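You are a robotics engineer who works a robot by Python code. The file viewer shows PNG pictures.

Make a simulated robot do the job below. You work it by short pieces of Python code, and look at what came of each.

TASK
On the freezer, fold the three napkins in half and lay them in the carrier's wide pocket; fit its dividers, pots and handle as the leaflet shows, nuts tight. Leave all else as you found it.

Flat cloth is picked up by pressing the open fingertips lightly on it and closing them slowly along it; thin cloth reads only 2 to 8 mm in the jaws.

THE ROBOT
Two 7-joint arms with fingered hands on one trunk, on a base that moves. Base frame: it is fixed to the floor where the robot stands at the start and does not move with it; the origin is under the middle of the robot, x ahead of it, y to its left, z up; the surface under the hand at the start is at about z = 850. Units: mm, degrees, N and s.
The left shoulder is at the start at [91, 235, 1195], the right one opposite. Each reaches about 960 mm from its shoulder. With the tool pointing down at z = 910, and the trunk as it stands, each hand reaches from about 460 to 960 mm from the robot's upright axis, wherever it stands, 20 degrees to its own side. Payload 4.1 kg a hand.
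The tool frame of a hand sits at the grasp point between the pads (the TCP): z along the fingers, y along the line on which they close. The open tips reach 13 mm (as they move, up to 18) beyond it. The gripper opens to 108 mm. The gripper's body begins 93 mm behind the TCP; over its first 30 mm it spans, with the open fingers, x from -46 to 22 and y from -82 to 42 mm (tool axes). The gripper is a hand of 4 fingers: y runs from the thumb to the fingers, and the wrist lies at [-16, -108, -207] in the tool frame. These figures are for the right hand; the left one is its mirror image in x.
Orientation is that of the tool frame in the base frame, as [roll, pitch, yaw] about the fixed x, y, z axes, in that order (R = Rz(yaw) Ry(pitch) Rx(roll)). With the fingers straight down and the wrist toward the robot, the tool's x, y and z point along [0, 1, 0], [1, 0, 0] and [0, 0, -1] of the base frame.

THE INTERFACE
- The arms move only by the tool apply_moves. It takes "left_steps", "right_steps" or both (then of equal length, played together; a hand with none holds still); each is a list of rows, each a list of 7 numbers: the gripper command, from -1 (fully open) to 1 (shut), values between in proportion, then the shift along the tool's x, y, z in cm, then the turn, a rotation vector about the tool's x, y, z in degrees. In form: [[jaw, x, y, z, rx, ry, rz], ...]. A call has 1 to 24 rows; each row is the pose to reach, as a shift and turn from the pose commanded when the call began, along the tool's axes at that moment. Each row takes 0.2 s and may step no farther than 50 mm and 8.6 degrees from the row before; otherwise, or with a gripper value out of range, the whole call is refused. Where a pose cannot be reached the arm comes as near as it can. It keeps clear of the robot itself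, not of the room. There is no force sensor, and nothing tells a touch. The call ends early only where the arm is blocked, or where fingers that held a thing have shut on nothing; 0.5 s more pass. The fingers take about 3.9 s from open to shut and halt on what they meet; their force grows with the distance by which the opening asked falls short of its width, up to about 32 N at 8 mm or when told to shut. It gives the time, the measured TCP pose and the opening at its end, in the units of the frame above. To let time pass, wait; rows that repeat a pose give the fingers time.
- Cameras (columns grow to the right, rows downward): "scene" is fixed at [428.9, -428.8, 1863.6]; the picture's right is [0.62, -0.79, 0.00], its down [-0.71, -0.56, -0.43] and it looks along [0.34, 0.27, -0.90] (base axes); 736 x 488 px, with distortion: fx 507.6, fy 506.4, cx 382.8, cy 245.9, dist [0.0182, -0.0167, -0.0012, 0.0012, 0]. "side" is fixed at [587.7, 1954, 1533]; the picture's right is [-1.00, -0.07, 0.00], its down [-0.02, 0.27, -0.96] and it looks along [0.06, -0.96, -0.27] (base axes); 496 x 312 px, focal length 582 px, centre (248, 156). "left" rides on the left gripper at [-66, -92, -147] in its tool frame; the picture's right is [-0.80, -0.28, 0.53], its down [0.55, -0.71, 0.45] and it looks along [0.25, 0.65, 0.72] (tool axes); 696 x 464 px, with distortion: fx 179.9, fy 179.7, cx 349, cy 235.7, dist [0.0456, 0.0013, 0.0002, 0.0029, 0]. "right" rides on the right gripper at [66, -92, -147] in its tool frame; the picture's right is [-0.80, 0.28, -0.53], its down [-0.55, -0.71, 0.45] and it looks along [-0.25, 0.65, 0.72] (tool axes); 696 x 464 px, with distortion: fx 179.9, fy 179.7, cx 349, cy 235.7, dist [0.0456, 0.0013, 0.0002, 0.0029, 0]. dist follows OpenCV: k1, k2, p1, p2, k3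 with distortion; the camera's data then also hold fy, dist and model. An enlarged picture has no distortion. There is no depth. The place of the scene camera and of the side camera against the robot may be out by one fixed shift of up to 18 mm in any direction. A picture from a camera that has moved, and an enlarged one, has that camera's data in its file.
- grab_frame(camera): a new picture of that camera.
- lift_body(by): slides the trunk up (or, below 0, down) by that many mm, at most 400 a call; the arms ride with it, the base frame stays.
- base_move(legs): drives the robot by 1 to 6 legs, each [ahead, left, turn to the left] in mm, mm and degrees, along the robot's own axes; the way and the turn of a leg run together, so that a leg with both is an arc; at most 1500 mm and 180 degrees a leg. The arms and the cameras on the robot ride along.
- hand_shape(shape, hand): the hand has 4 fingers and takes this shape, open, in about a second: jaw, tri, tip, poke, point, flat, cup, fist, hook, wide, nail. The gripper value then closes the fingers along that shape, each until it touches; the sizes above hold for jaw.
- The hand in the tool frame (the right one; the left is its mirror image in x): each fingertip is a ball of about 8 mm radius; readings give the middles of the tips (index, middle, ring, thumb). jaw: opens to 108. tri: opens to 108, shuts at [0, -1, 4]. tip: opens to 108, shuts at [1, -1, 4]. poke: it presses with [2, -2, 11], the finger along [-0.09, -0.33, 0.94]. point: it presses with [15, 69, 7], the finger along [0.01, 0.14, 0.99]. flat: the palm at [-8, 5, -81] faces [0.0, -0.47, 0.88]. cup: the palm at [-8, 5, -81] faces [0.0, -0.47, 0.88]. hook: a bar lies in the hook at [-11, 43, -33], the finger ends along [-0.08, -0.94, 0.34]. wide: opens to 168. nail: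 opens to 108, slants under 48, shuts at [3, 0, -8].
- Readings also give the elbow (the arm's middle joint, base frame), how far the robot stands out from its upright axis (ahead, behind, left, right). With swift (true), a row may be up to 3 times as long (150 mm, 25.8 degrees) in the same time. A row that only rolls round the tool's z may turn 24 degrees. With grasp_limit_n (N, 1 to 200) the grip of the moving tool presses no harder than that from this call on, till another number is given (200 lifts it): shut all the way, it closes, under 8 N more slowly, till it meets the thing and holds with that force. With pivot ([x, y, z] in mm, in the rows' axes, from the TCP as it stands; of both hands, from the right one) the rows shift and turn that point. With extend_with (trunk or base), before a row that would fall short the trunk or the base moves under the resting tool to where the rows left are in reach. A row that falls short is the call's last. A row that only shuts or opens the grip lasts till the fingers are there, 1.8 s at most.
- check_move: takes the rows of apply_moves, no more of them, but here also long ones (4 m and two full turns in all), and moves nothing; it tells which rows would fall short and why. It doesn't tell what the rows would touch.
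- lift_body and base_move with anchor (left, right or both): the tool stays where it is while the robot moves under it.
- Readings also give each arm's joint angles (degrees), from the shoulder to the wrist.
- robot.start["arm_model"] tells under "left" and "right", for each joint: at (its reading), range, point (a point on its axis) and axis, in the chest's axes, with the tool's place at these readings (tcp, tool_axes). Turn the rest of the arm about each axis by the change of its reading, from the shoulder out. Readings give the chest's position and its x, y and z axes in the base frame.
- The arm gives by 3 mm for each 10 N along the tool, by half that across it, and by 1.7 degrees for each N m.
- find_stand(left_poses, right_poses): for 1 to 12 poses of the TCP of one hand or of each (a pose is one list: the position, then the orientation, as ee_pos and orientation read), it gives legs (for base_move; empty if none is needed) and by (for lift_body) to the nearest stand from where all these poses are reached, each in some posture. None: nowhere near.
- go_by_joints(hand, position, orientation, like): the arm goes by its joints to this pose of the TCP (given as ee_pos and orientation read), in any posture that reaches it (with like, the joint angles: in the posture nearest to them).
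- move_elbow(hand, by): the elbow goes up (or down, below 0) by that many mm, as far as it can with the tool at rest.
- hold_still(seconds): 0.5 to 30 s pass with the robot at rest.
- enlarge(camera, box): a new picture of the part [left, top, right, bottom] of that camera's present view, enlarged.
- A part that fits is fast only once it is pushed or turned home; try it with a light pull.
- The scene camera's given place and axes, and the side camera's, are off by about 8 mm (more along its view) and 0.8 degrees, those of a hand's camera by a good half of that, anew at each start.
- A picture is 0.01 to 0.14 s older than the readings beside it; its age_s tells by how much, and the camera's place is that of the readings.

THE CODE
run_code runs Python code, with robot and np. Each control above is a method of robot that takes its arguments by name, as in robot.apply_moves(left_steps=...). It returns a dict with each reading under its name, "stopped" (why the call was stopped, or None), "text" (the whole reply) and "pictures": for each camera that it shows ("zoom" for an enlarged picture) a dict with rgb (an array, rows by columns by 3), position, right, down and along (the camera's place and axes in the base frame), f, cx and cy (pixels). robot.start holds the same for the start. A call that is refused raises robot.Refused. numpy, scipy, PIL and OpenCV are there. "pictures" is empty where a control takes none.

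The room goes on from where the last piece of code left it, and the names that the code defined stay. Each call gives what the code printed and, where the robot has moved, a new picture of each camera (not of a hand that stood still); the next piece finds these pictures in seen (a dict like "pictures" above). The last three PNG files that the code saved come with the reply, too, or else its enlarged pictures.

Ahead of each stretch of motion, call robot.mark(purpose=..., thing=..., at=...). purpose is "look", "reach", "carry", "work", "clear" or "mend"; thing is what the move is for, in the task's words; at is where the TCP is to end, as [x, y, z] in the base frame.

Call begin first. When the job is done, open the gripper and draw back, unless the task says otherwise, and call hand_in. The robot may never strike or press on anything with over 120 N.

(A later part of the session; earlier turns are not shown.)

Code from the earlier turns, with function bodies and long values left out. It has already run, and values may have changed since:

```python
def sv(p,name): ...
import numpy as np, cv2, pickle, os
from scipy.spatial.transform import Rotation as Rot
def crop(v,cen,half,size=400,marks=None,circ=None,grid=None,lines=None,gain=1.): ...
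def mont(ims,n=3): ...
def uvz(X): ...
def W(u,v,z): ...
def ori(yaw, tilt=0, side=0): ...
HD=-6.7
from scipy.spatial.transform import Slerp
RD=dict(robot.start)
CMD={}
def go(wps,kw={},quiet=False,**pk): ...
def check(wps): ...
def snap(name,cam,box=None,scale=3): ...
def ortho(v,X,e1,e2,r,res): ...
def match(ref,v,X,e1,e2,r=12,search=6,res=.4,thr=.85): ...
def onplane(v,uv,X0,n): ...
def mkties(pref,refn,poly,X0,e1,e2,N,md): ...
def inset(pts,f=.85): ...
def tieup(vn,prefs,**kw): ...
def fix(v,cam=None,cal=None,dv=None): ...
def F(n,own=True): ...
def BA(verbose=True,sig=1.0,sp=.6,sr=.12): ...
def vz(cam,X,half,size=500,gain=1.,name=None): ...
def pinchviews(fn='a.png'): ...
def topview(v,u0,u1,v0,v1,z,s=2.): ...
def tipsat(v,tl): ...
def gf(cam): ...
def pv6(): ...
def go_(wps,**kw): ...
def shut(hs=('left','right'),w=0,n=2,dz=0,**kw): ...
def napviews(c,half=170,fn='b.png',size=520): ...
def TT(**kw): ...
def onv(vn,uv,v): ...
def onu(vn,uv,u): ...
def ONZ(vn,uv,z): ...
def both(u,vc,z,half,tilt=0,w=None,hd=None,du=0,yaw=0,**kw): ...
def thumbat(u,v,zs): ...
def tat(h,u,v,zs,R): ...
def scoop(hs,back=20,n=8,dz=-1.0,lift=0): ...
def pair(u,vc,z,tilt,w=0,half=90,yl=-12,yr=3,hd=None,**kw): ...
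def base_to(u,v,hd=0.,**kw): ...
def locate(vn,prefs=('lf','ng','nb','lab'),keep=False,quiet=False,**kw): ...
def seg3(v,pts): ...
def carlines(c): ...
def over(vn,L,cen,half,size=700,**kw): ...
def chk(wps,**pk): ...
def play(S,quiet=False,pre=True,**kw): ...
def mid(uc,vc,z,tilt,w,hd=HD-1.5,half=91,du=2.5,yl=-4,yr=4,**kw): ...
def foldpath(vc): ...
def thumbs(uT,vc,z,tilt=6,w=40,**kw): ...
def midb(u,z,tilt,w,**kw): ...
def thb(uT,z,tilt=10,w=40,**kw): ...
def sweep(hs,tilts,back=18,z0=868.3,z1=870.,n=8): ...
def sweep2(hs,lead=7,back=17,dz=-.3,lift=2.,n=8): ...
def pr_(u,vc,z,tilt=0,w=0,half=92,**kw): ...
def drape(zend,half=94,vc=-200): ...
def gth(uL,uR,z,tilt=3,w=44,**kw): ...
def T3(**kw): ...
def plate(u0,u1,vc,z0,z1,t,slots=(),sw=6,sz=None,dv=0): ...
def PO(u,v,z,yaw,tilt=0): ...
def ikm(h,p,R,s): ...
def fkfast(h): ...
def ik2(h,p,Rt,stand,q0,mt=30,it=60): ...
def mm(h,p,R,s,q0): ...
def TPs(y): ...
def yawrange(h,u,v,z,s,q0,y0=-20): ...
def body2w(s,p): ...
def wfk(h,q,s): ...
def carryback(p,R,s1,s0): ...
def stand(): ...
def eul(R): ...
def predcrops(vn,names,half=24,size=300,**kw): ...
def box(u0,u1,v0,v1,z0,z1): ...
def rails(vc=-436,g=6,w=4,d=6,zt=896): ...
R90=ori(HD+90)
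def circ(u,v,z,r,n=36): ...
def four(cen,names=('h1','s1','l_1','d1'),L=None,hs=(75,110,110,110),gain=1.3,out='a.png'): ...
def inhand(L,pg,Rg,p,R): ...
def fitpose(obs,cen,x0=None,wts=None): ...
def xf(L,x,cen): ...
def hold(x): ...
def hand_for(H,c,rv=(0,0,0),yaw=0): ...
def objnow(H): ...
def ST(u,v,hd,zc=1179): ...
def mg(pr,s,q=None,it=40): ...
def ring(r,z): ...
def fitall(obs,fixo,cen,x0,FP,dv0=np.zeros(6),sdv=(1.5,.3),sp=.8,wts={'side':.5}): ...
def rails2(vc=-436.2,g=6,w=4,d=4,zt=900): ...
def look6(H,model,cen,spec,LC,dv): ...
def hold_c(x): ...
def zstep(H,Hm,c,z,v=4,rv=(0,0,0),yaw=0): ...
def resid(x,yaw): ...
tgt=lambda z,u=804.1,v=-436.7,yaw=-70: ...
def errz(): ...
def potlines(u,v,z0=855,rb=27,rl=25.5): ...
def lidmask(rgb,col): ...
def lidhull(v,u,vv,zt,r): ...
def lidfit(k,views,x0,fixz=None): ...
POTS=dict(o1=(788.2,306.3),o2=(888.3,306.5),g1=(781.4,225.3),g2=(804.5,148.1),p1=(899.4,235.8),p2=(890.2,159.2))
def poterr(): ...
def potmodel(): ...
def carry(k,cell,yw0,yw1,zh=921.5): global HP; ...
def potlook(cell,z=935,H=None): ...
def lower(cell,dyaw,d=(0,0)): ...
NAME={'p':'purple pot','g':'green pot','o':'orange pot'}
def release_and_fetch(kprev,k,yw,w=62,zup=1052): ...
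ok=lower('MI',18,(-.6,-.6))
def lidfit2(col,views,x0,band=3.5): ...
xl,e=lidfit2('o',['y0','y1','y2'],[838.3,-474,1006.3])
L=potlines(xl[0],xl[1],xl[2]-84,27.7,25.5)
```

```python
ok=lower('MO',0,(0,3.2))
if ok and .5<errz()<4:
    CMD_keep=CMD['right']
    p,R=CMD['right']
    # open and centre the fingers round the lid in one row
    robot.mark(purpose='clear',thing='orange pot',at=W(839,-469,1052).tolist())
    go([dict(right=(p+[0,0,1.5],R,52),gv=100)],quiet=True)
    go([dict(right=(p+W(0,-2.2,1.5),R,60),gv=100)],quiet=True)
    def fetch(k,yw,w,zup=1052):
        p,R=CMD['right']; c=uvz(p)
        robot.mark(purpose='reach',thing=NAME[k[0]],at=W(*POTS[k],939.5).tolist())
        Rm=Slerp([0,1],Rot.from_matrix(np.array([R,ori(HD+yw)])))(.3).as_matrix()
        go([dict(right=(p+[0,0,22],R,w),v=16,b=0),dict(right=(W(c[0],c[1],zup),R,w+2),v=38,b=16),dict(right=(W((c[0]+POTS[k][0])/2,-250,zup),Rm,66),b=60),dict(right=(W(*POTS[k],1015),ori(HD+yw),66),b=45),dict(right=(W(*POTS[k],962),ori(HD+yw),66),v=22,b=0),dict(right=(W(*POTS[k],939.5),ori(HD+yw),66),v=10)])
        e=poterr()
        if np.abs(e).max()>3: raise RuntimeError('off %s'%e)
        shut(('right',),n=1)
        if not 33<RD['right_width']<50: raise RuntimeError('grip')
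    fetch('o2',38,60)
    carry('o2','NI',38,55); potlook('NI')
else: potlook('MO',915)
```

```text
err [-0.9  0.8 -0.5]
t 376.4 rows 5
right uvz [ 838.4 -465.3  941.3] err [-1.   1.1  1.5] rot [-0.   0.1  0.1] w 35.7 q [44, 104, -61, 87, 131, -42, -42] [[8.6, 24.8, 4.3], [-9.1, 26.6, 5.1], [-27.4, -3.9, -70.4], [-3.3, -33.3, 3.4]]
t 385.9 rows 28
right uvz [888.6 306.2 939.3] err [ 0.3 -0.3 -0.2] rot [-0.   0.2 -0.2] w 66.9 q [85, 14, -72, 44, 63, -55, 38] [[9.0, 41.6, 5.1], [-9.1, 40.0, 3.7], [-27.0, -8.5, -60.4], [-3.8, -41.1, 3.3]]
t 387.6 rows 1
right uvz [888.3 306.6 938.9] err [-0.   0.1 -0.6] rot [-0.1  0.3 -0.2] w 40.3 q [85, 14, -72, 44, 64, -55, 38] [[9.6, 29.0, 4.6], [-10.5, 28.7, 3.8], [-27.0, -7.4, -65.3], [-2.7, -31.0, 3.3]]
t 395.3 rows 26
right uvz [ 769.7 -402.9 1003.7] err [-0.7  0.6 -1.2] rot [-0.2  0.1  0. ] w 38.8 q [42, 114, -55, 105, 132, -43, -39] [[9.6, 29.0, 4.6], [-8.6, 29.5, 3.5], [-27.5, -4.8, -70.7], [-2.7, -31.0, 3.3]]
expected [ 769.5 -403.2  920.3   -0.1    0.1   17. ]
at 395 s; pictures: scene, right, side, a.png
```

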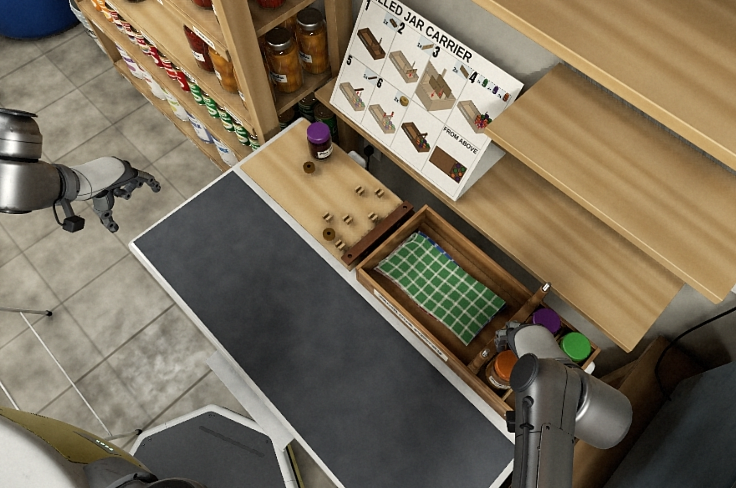

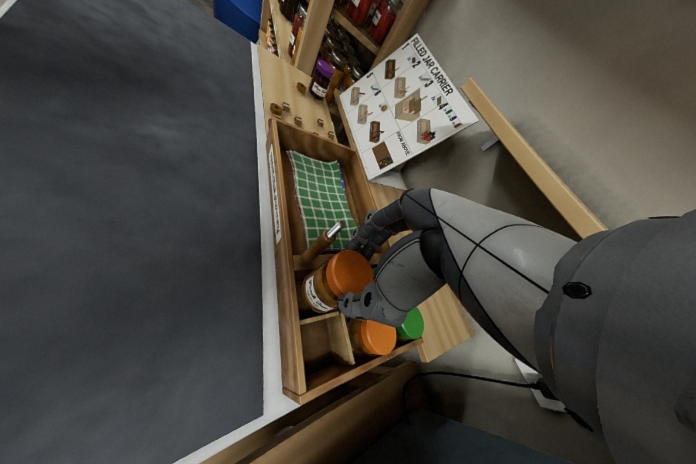

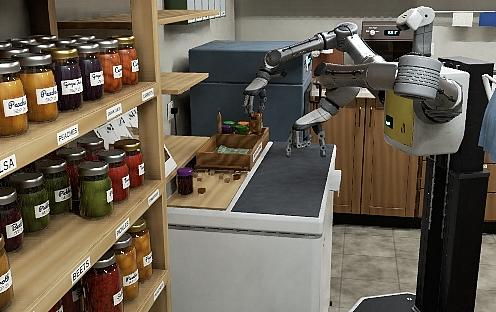

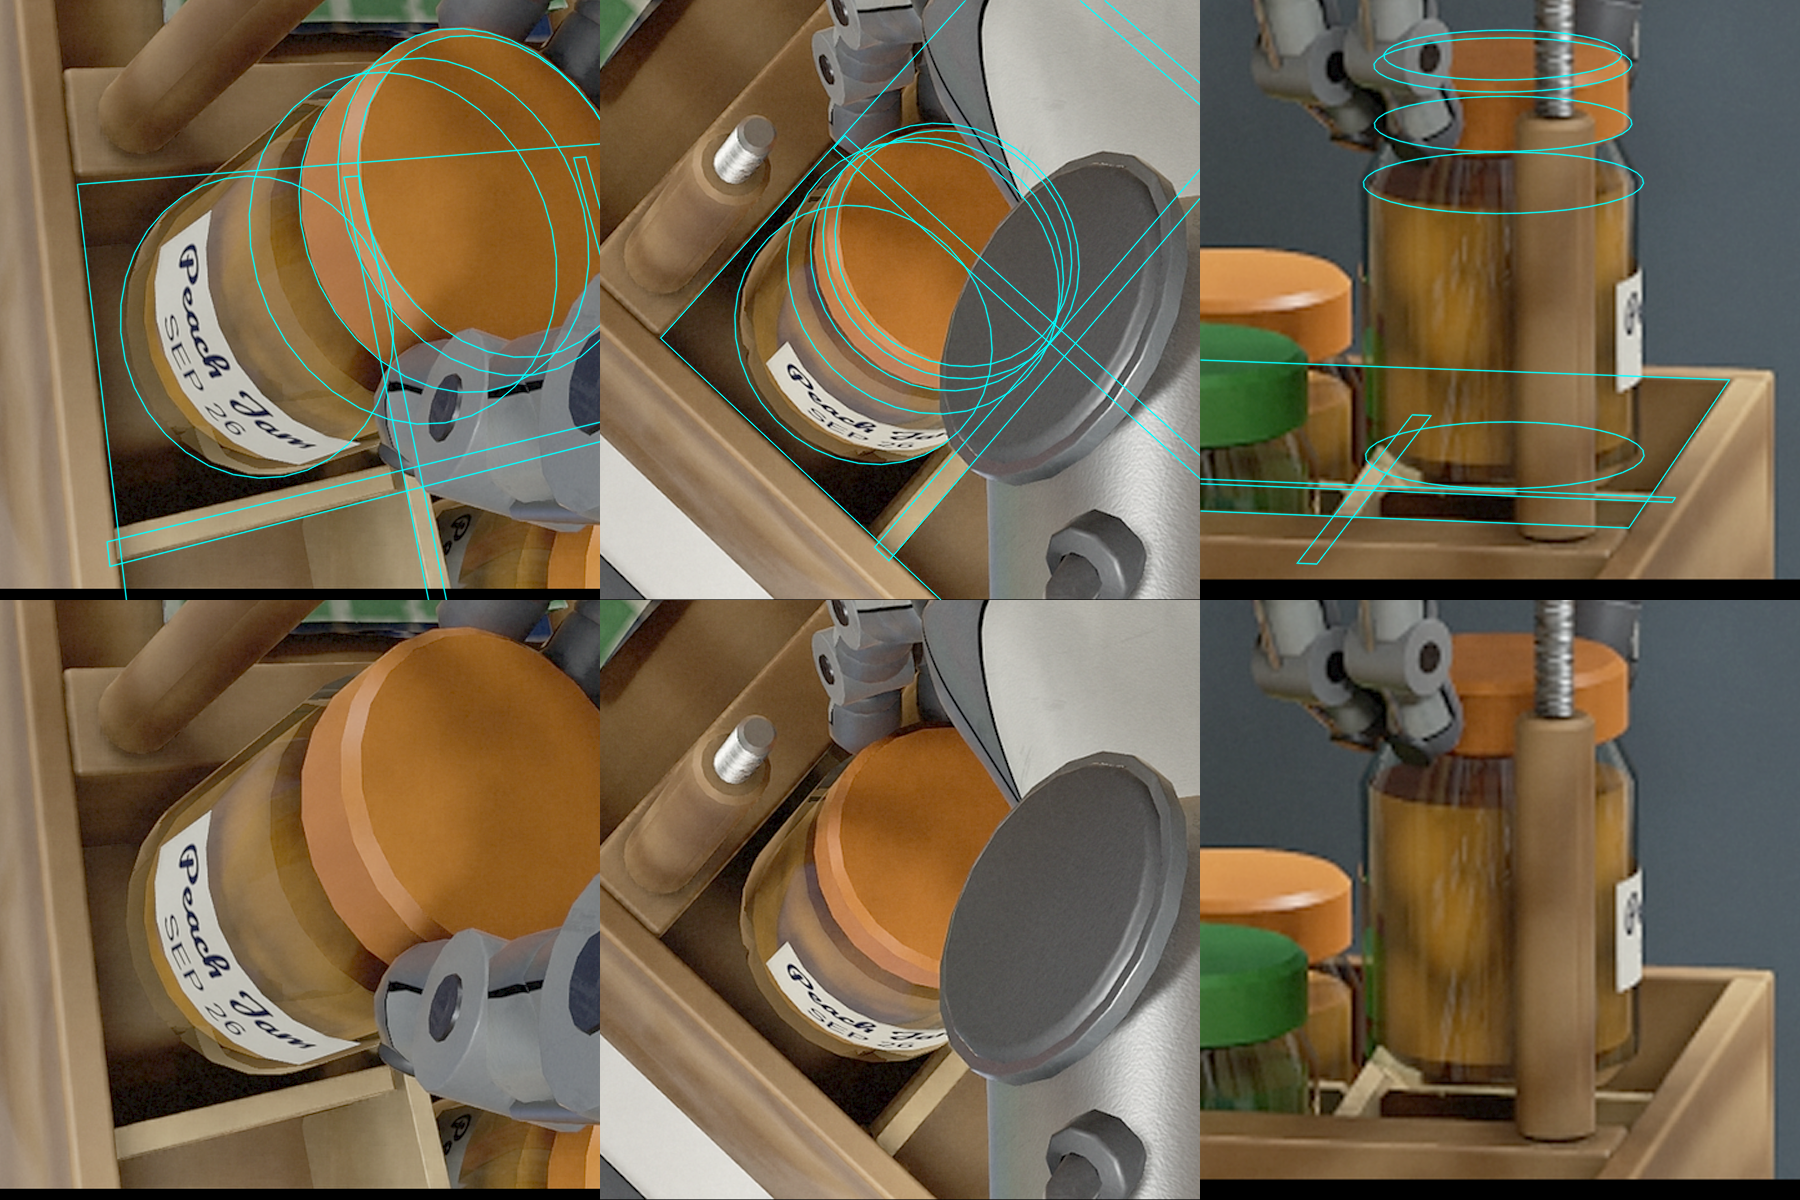

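```python
ok=lower('NI',17,(.5,0))
if ok and .5<errz()<4:
    p,R=CMD['right']; robot.mark(purpose='clear',thing='orange pot',at=W(770,-403,1056).tolist())
    go([dict(right=(p+[0,0,1.5],R,61),gv=100)],quiet=True)
    fetch('p1',45,61,zup=1056)
    carry('p1','NO',45,45); potlook('NO')
else: potlook('NI',915)
```

```text
err [-0.5  0.8 -1. ]
t 398.1 rows 5
right uvz [ 769.5 -403.2  941.7] err [-1.4  0.3  2.3] rot [-0.1 -0.   0. ] w 38.8 q [38, 110, -58, 105, 131, -36, -42] [[9.6, 29.0, 4.6], [-8.6, 29.5, 3.5], [-27.5, -4.8, -70.7], [-2.7, -31.0, 3.3]]
t 406.5 rows 26
right uvz [899.2 236.1 939.6] err [-0.2  0.3  0.1] rot [-0.   0.3  0.1] w 65.7 q [79, 27, -68, 61, 64, -56, 31] [[10.1, 41.3, 5.0], [-10.5, 39.7, 4.3], [-26.4, -7.8, -59.5], [-4.5, -40.9, 2.8]]
t 408.2 rows 1
right uvz [898.7 236.6 939.7] err [-0.7  0.8  0.2] rot [-0.   0.3  0.1] w 39.1 q [79, 27, -68, 61, 64, -56, 31] [[10.2, 28.8, 3.7], [-10.3, 29.2, 4.4], [-26.9, -7.1, -64.7], [-2.9, -31.3, 3.2]]
t 415.1 rows 26
right uvz [ 769.9 -468.5 1005. ] err [-0.8  0.6 -0.7] rot [0.1 0.1 0.1] w 36.9 q [41, 118, -59, 100, 138, -41, -41] [[11.6, 29.3, 3.5], [-10.3, 29.2, 4.4], [-27.6, -4.9, -71.3], [-2.9, -31.3, 3.2]]
expected [ 770.5 -469.1  920.8    0.1    0.1    0.1]
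at 415 s; pictures: scene, right, side, a.png
```

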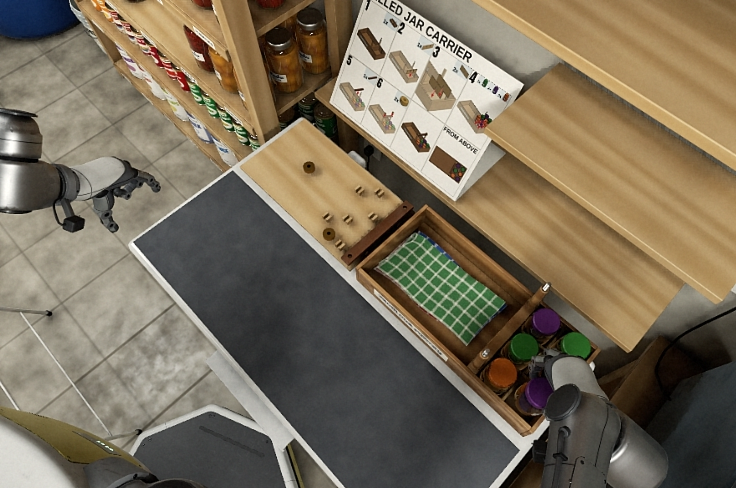

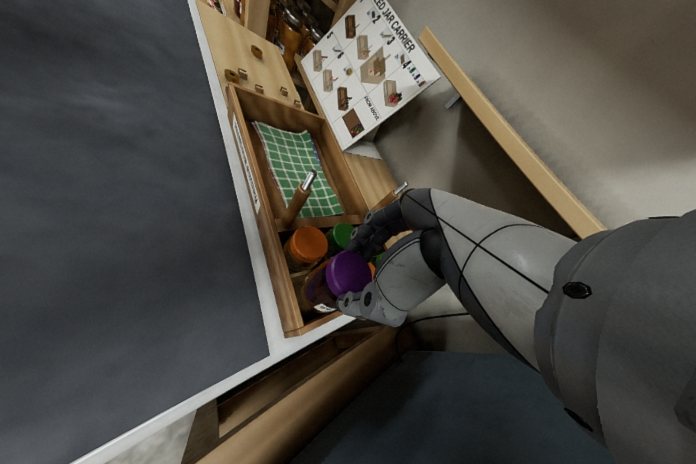

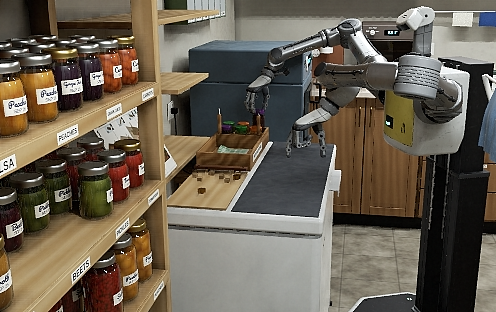

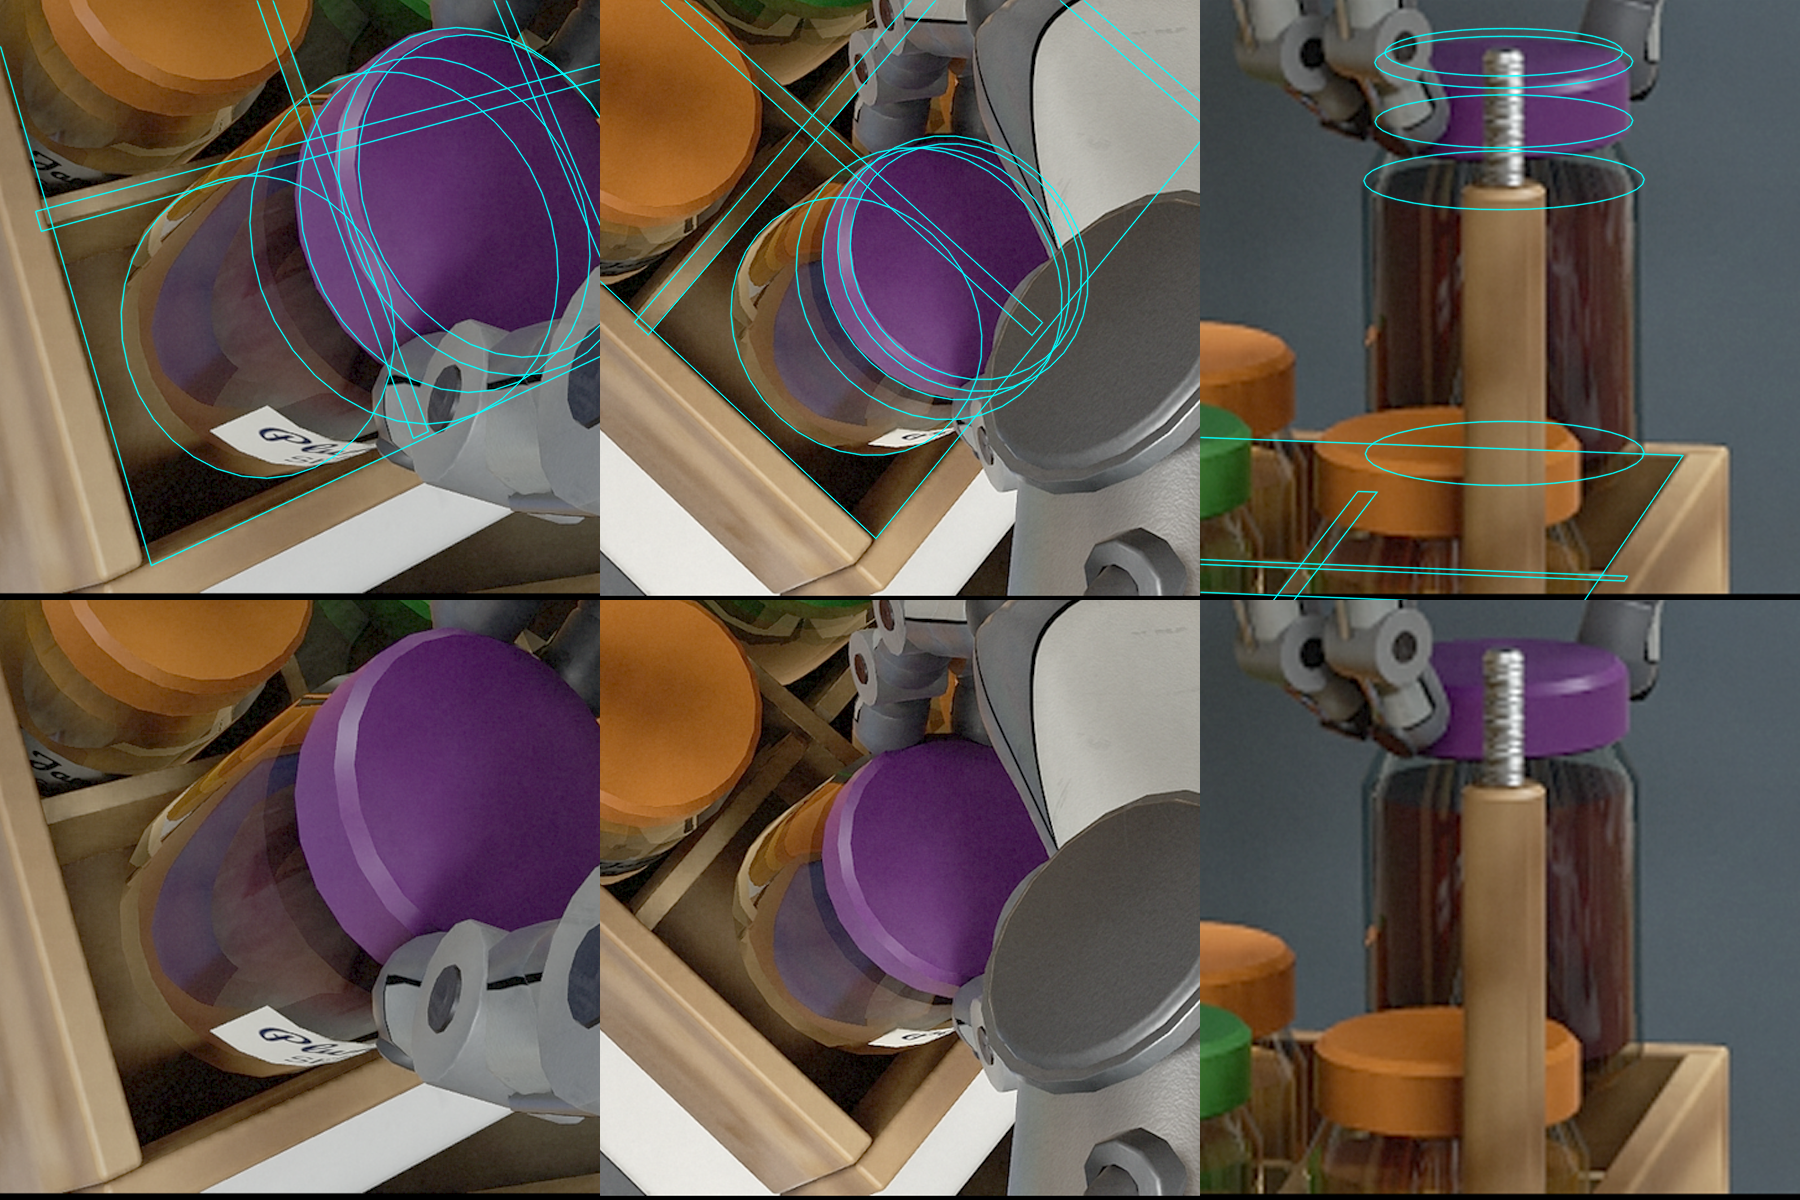

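```python
ok=lower('NO',0,(.3,-.2))
hN=(752.6,-18.1,877.7); hF=(922.5,-18.4,878.1)
HB=box(741,934.5,-29.2,-7.2,866,878)
LH=HB+circ(*hN,5)+circ(*hF,5)
ims=[]
for cam,q,h,g in(('scene',hN,28,1.5),('scene',hF,28,1.5),('side',(770,-18,868),45,1.5),('left',(760,-18,872),35,1.5),('left',(915,-18,872),35,1.8),('side',(905,-18,868),45,1.5)):
    n='H%d'%len(ims); vz(cam,W(*q),h,size=600,name=n,gain=g); v=F(n); ims.append(crop(v,(300,300),300,600,grid=50,lines=[seg3(v,l) for l in LH]))
sv(mont(ims,3),'a.png')
ims=[]
for i,q in enumerate(((760.2,56.8,868),(848,220.5,868))):
    for cam in('scene','side','left'):
        n='N%d%s'%(i+1,cam); vz(cam,W(*q),25,size=600,name=n,gain=1.4); ims.append(crop(F(n),(300,300),300,600,grid=50))
sv(mont(ims,3),'b.png')
```

```text
err [-0.2  0.1 -1.1]
t 417.9 rows 5
right uvz [ 770.2 -468.5  943.4] err [-0.8  0.7  3.2] rot [ 0.1 -0.1  0.1] w 37.2 q [38, 114, -62, 100, 138, -34, -45] [[9.8, 28.2, 4.0], [-9.2, 27.7, 3.5], [-27.6, -4.9, -71.3], [-2.9, -31.3, 3.2]]
at 418 s; pictures: scene, right, side, a.png, b.png
```

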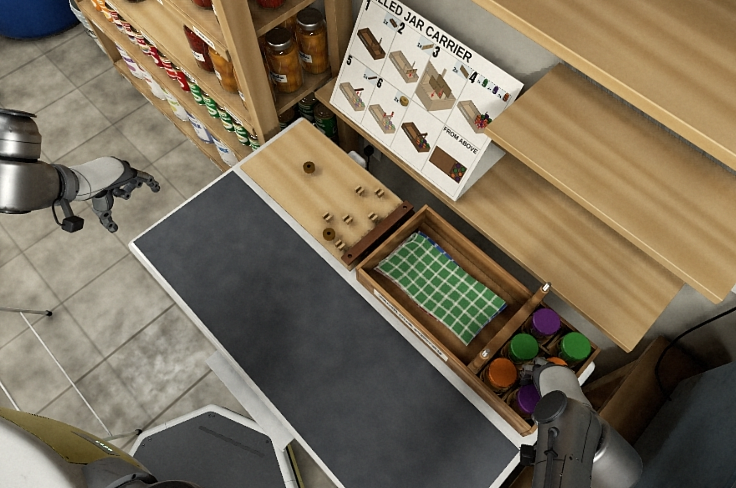

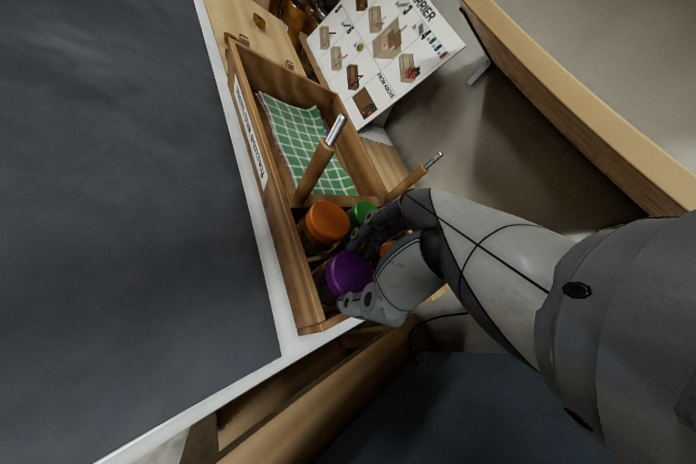

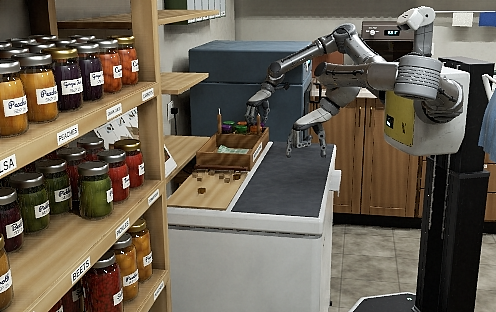

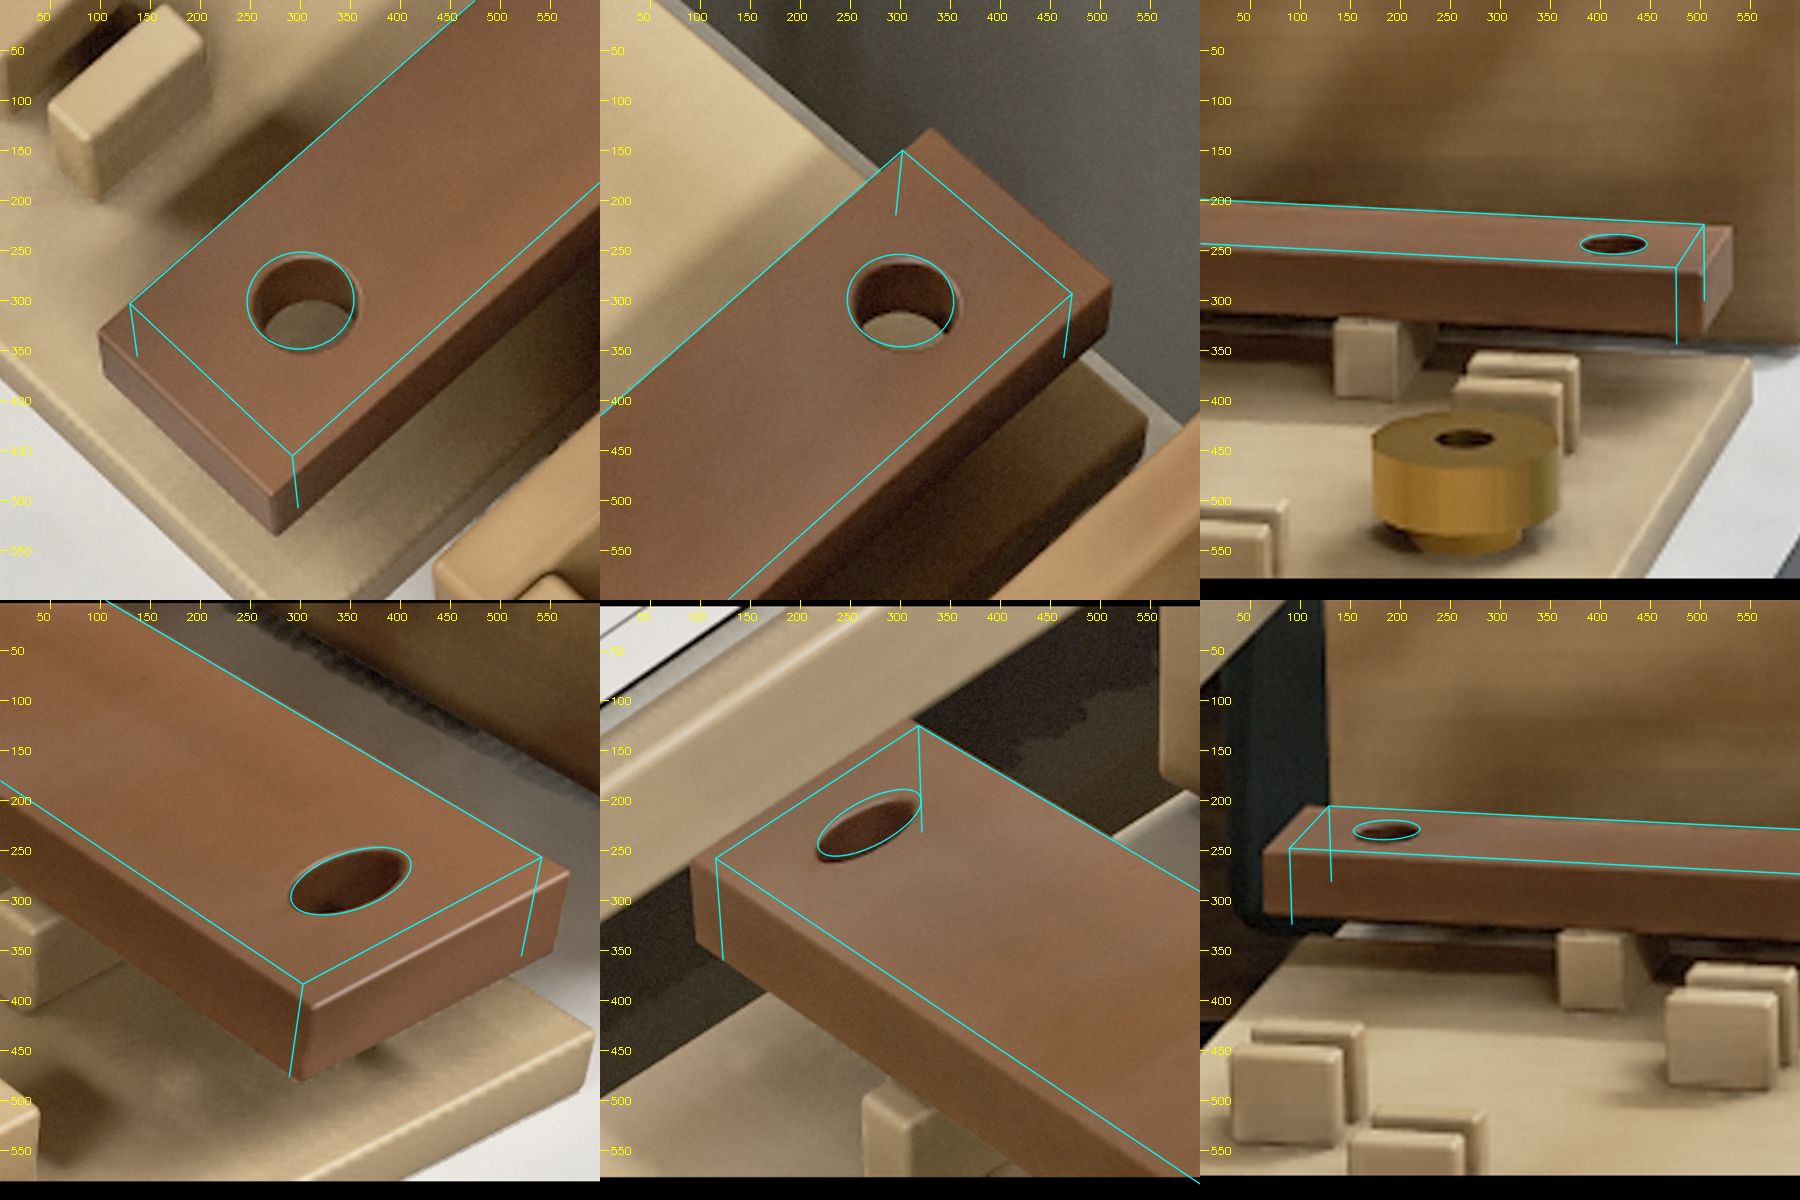

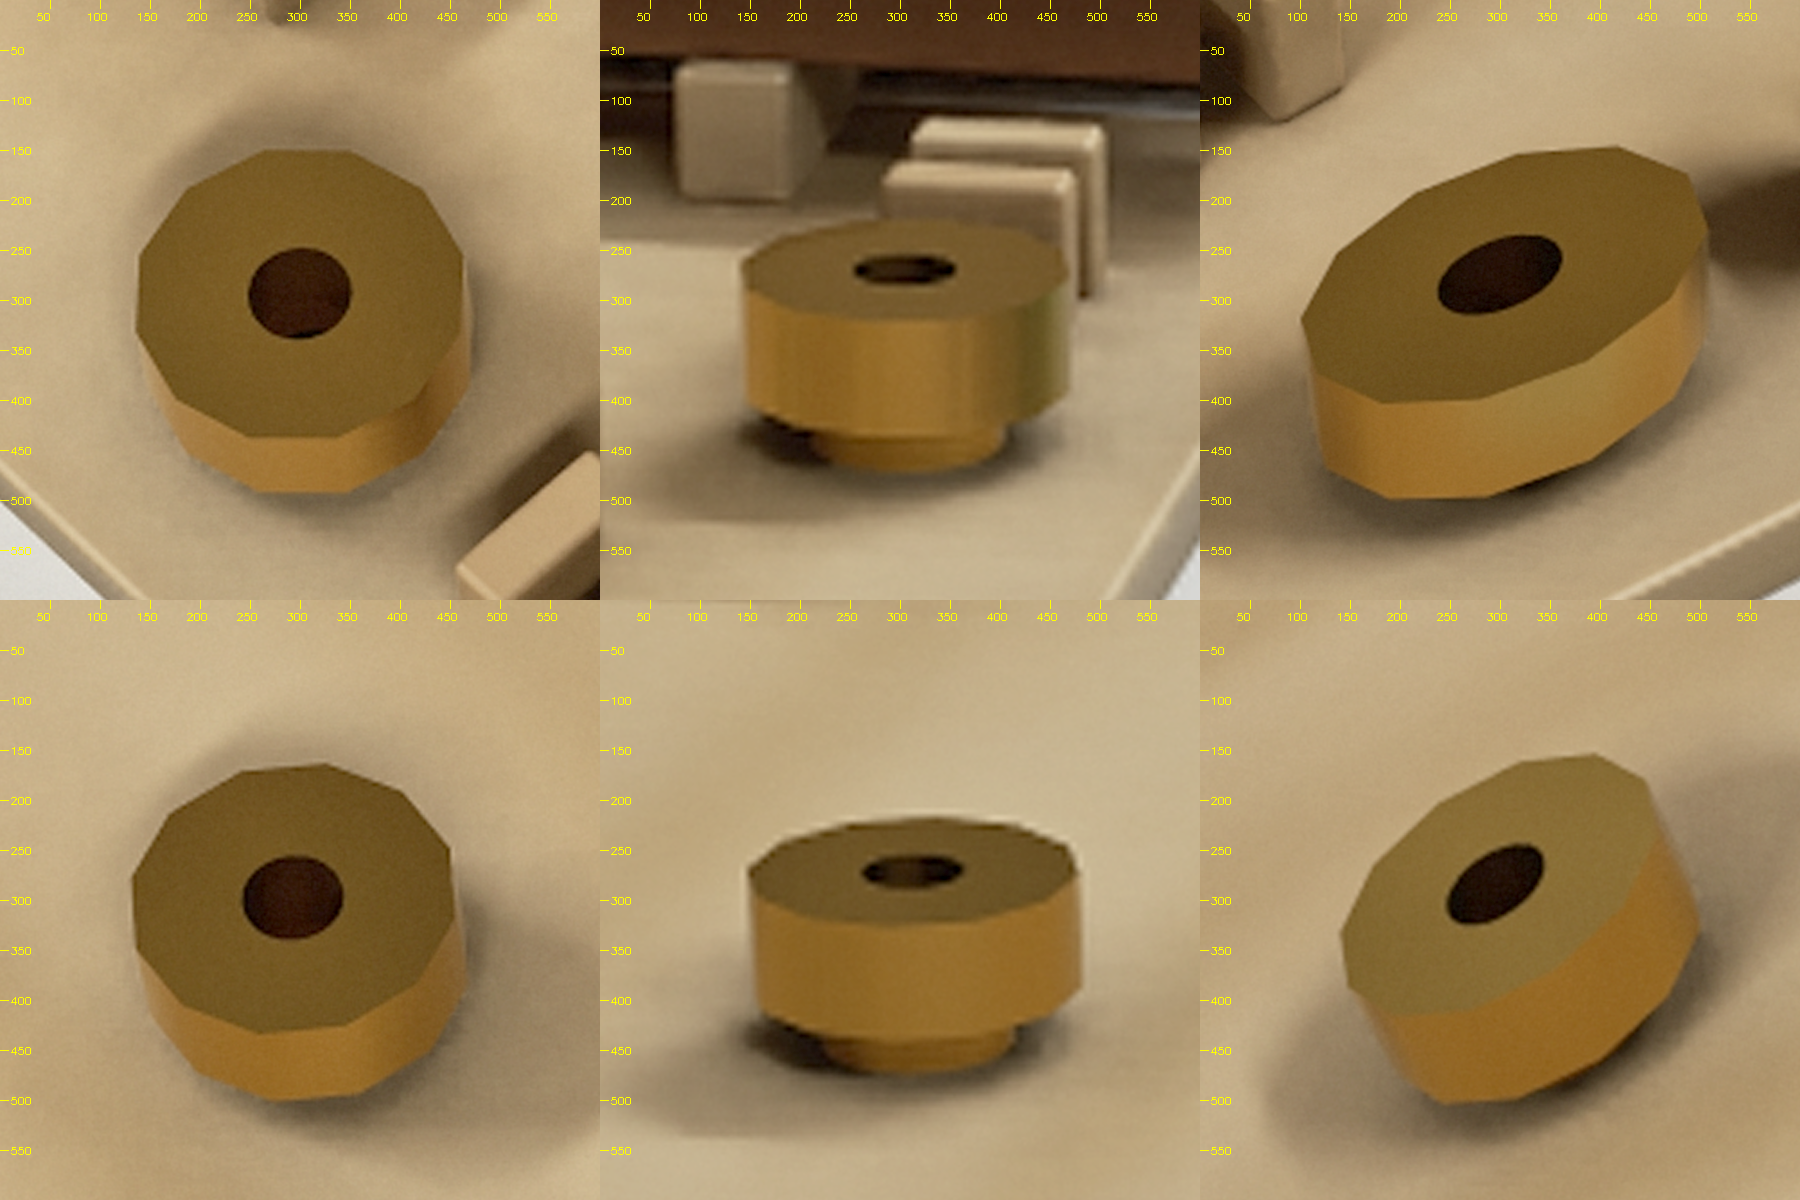

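```python
print('nut1',TT(N1scene=(300,293),N1side=(305,269),N1left=(300,274)),'nut2',TT(N2scene=(293,297),N2side=(313,271),N2left=(296,284)))
print('hN',TT(H0=(304,303),H2=(412,244),H3=(350,282)),'hF',TT(H1=(303,302),H4=(268,228),H5=(186,230)))
p,R=CMD['right']; robot.mark(purpose='clear',thing='purple pot',at=W(771,-469,1056).tolist())
go([dict(right=(p+[0,0,3],R,60),gv=100)],quiet=True)
p,R=CMD['right']; c=uvz(p)
robot.mark(purpose='reach',thing='handle',at=W(837.7,-18,880).tolist())
go([dict(right=(p+[0,0,22],R,60),v=16,b=0),dict(right=(W(c[0]+8,c[1],1056),R,58),v=38,b=30),dict(right=(W(825,-250,1056),ori(HD+68),45),b=60),dict(right=(W(837.7,-16.5,1000),R90,33),b=40),dict(right=(W(837.7,-16.5,912),R90,33),v=28)])
HBm=box(736.8,938.6,-29.4,-7.4,867.5,877.5)+circ(752.7,-18.4,877.5,5)+circ(922.6,-18.4,877.5,5)
four((837,-25,895),hs=(70,90,80,90),L=HBm)
vz('scene',W(838,-436,930),115,size=900,name='pk',gain=1.4); sv(F('pk'),'b.png')
```

```text
nut1 (array([760. ,  56.4, 870.6]), [0.3, 0.2, 0.3]) nut2 (array([846.9, 220. , 870.3]), [0.2, 0.1, 0.2])
hN (array([752.8, -18.4, 877.4]), [0.1, 0.2, 0.1]) hF (array([922.6, -18.5, 877.7]), [0.1, 0.3, 0.2])
t 423.9 rows 19
right uvz [838.  -15.9 911.9] err [ 0.3  0.6 -0.1] rot [ 0.2 -0.  -0.1] w 33.4 q [61, 60, -55, 90, 101, -60, -32] [[9.5, 23.4, 4.4], [-9.3, 24.2, 3.5], [-26.8, -7.7, -60.3], [-1.2, -25.1, 2.7]]
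at 424 s; pictures: scene, right, side, a.png, b.png
```

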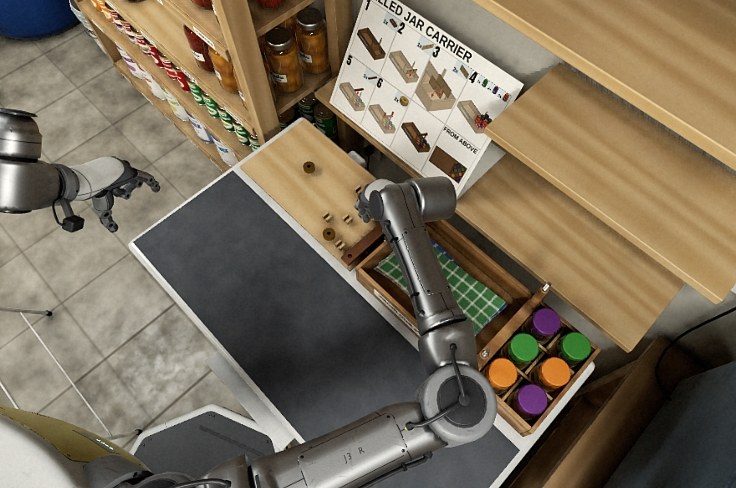

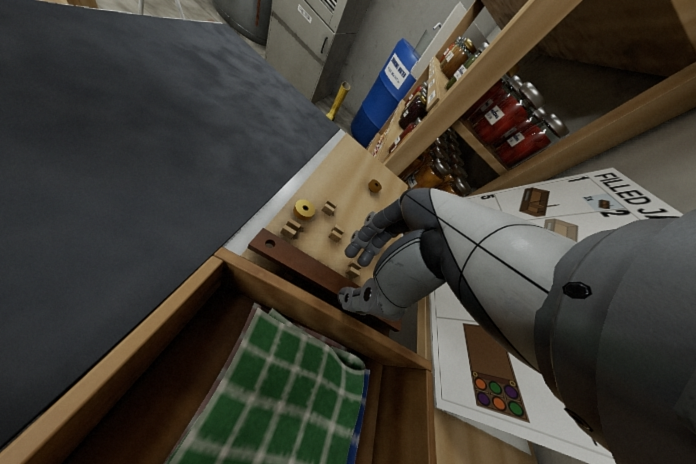

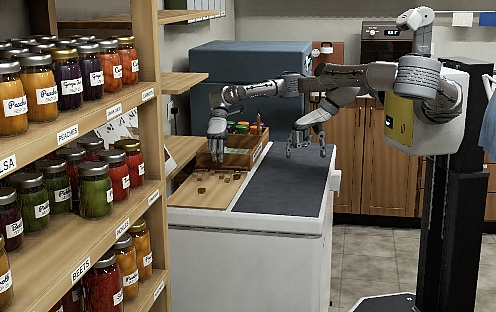

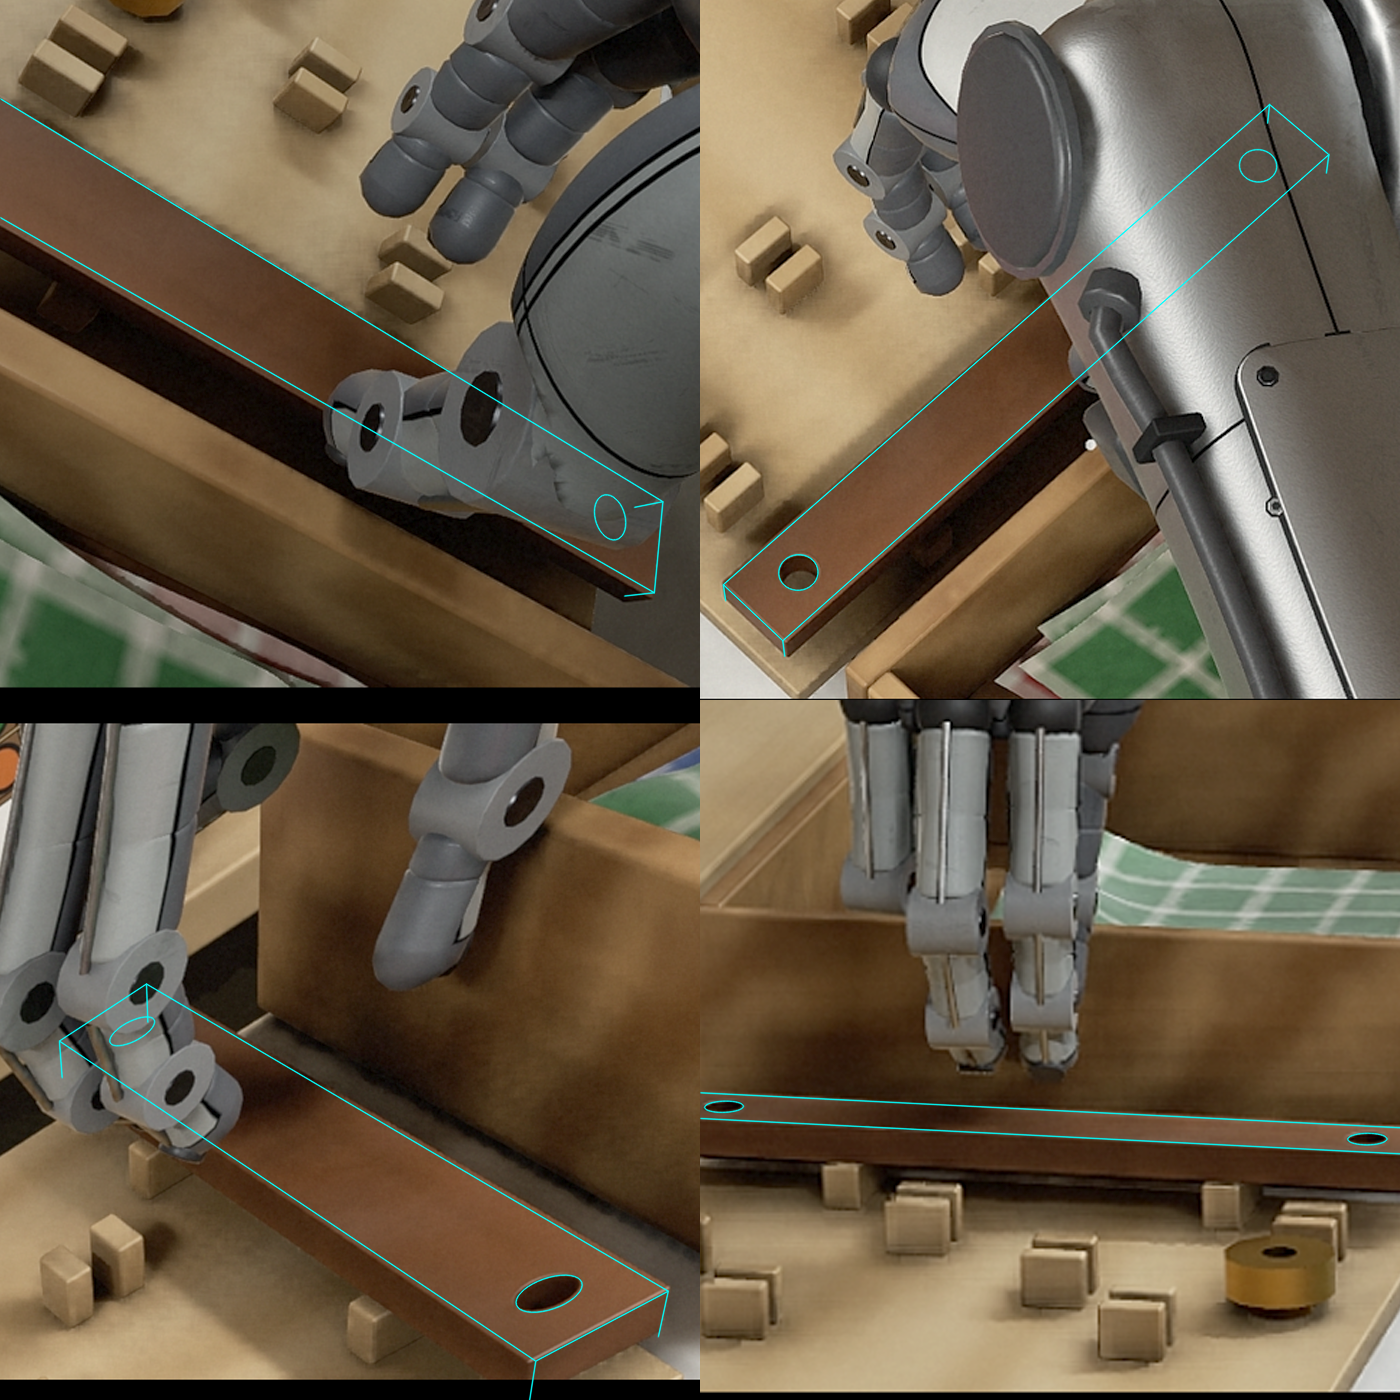

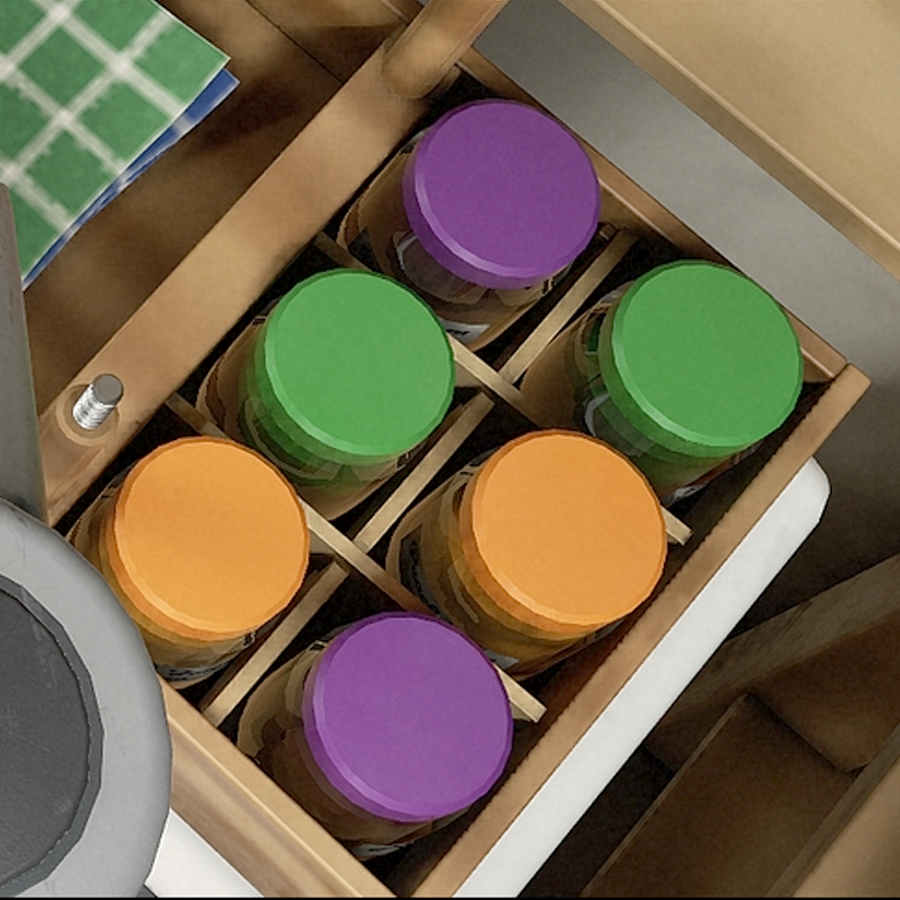

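```python
print('IP',TT(h1=(371,426),l_1=(524,100)))
print('tip',TT(h1=(345,405),l_1=(408,258)),'idx',TT(h1=(392,184),s1=(236,270)))
L=box(731.2,943.4,-61,-68,848,917)
vz('left',W(830,-50,935),50,size=700,name='a1',gain=1.5); vz('right',W(830,-50,925),45,size=700,name='a2',gain=1.5)
sv(mont([crop(F(n),(350,350),350,700,grid=50,lines=[seg3(F(n),l) for l in L]) for n in('a1','a2')],2),'a.png')
```

```text
IP (array([830.8, -51.6, 928.1]), [0.4, 0.4])
tip (array([837.7, -38.1, 904.5]), [2.4, 2.4]) idx (array([829.4,   8.7, 904.2]), [0.2, 0.2])
at 424 s; pictures: a.png
```

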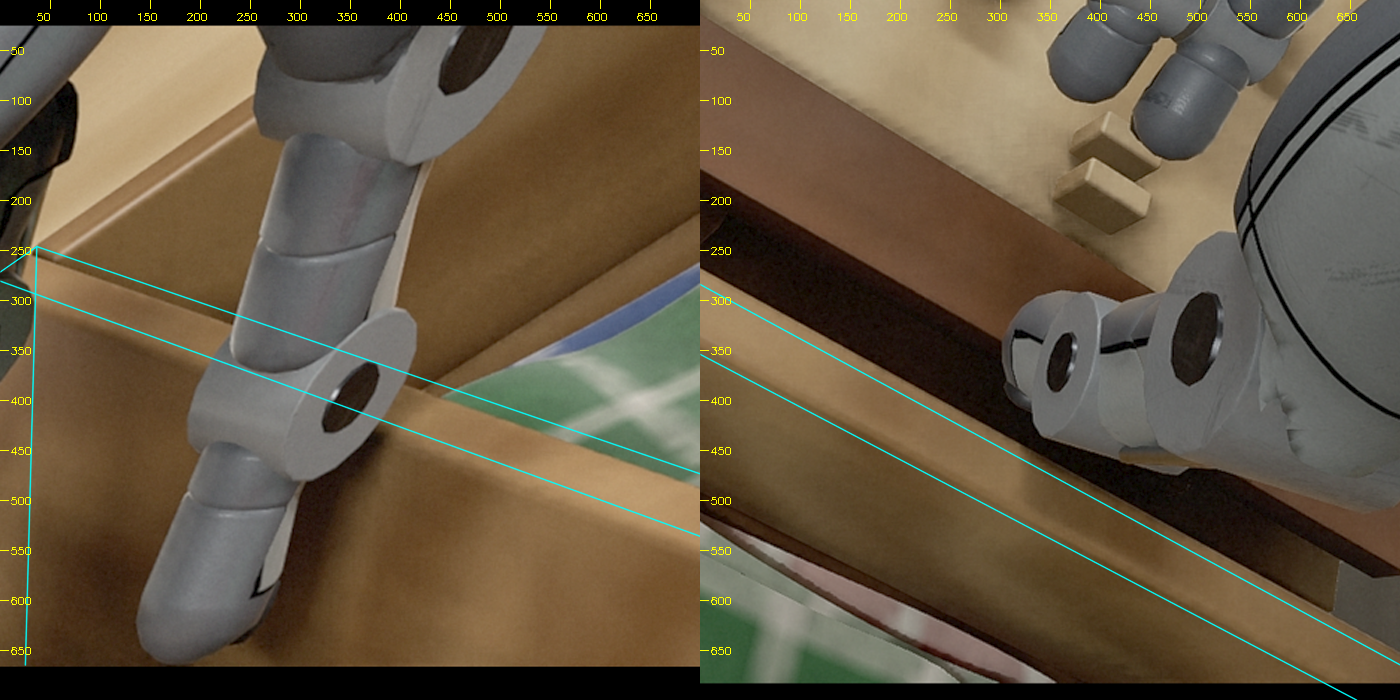

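```python
print(ONZ('a2',(357,450),925),ONZ('a2',(340,460),916.5))
Rh=ori(HD+90,-3)
go([dict(right=(W(835.3,-16,904),Rh,29.5),b=0,v=5),dict(right=(W(835.3,-16,880),Rh,29.5))],v=8)
e=poterr()
if abs(e).max()<1.6: shut(('right',),n=1)
four((837,-25,885),hs=(70,90,80,90),L=HBm)
```

```text
[835.1 -60.9 925. ] [837.4 -59.8 916.5]
t 425.5 rows 6
right uvz [834.9 -14.8 879.7] err [-0.4  1.2 -0.3] rot [-0.3  0.1 -0.1] w 28.9 q [61, 58, -58, 89, 97, -60, -30] [[8.9, 22.4, 4.4], [-9.8, 23.3, 4.4], [-26.8, -7.7, -60.3], [-1.1, -21.9, 2.9]]
t 426.8 rows 1
right uvz [835.  -15.5 879.3] err [-0.3  0.5 -0.7] rot [-0.1  0.1 -0.1] w 19.8 q [61, 58, -58, 89, 97, -60, -30] [[8.2, 18.0, 4.3], [-12.3, 17.0, 4.2], [-27.4, -7.0, -65.0], [-0.2, -17.2, 2.1]]
at 427 s; pictures: scene, right, side, a.png
```

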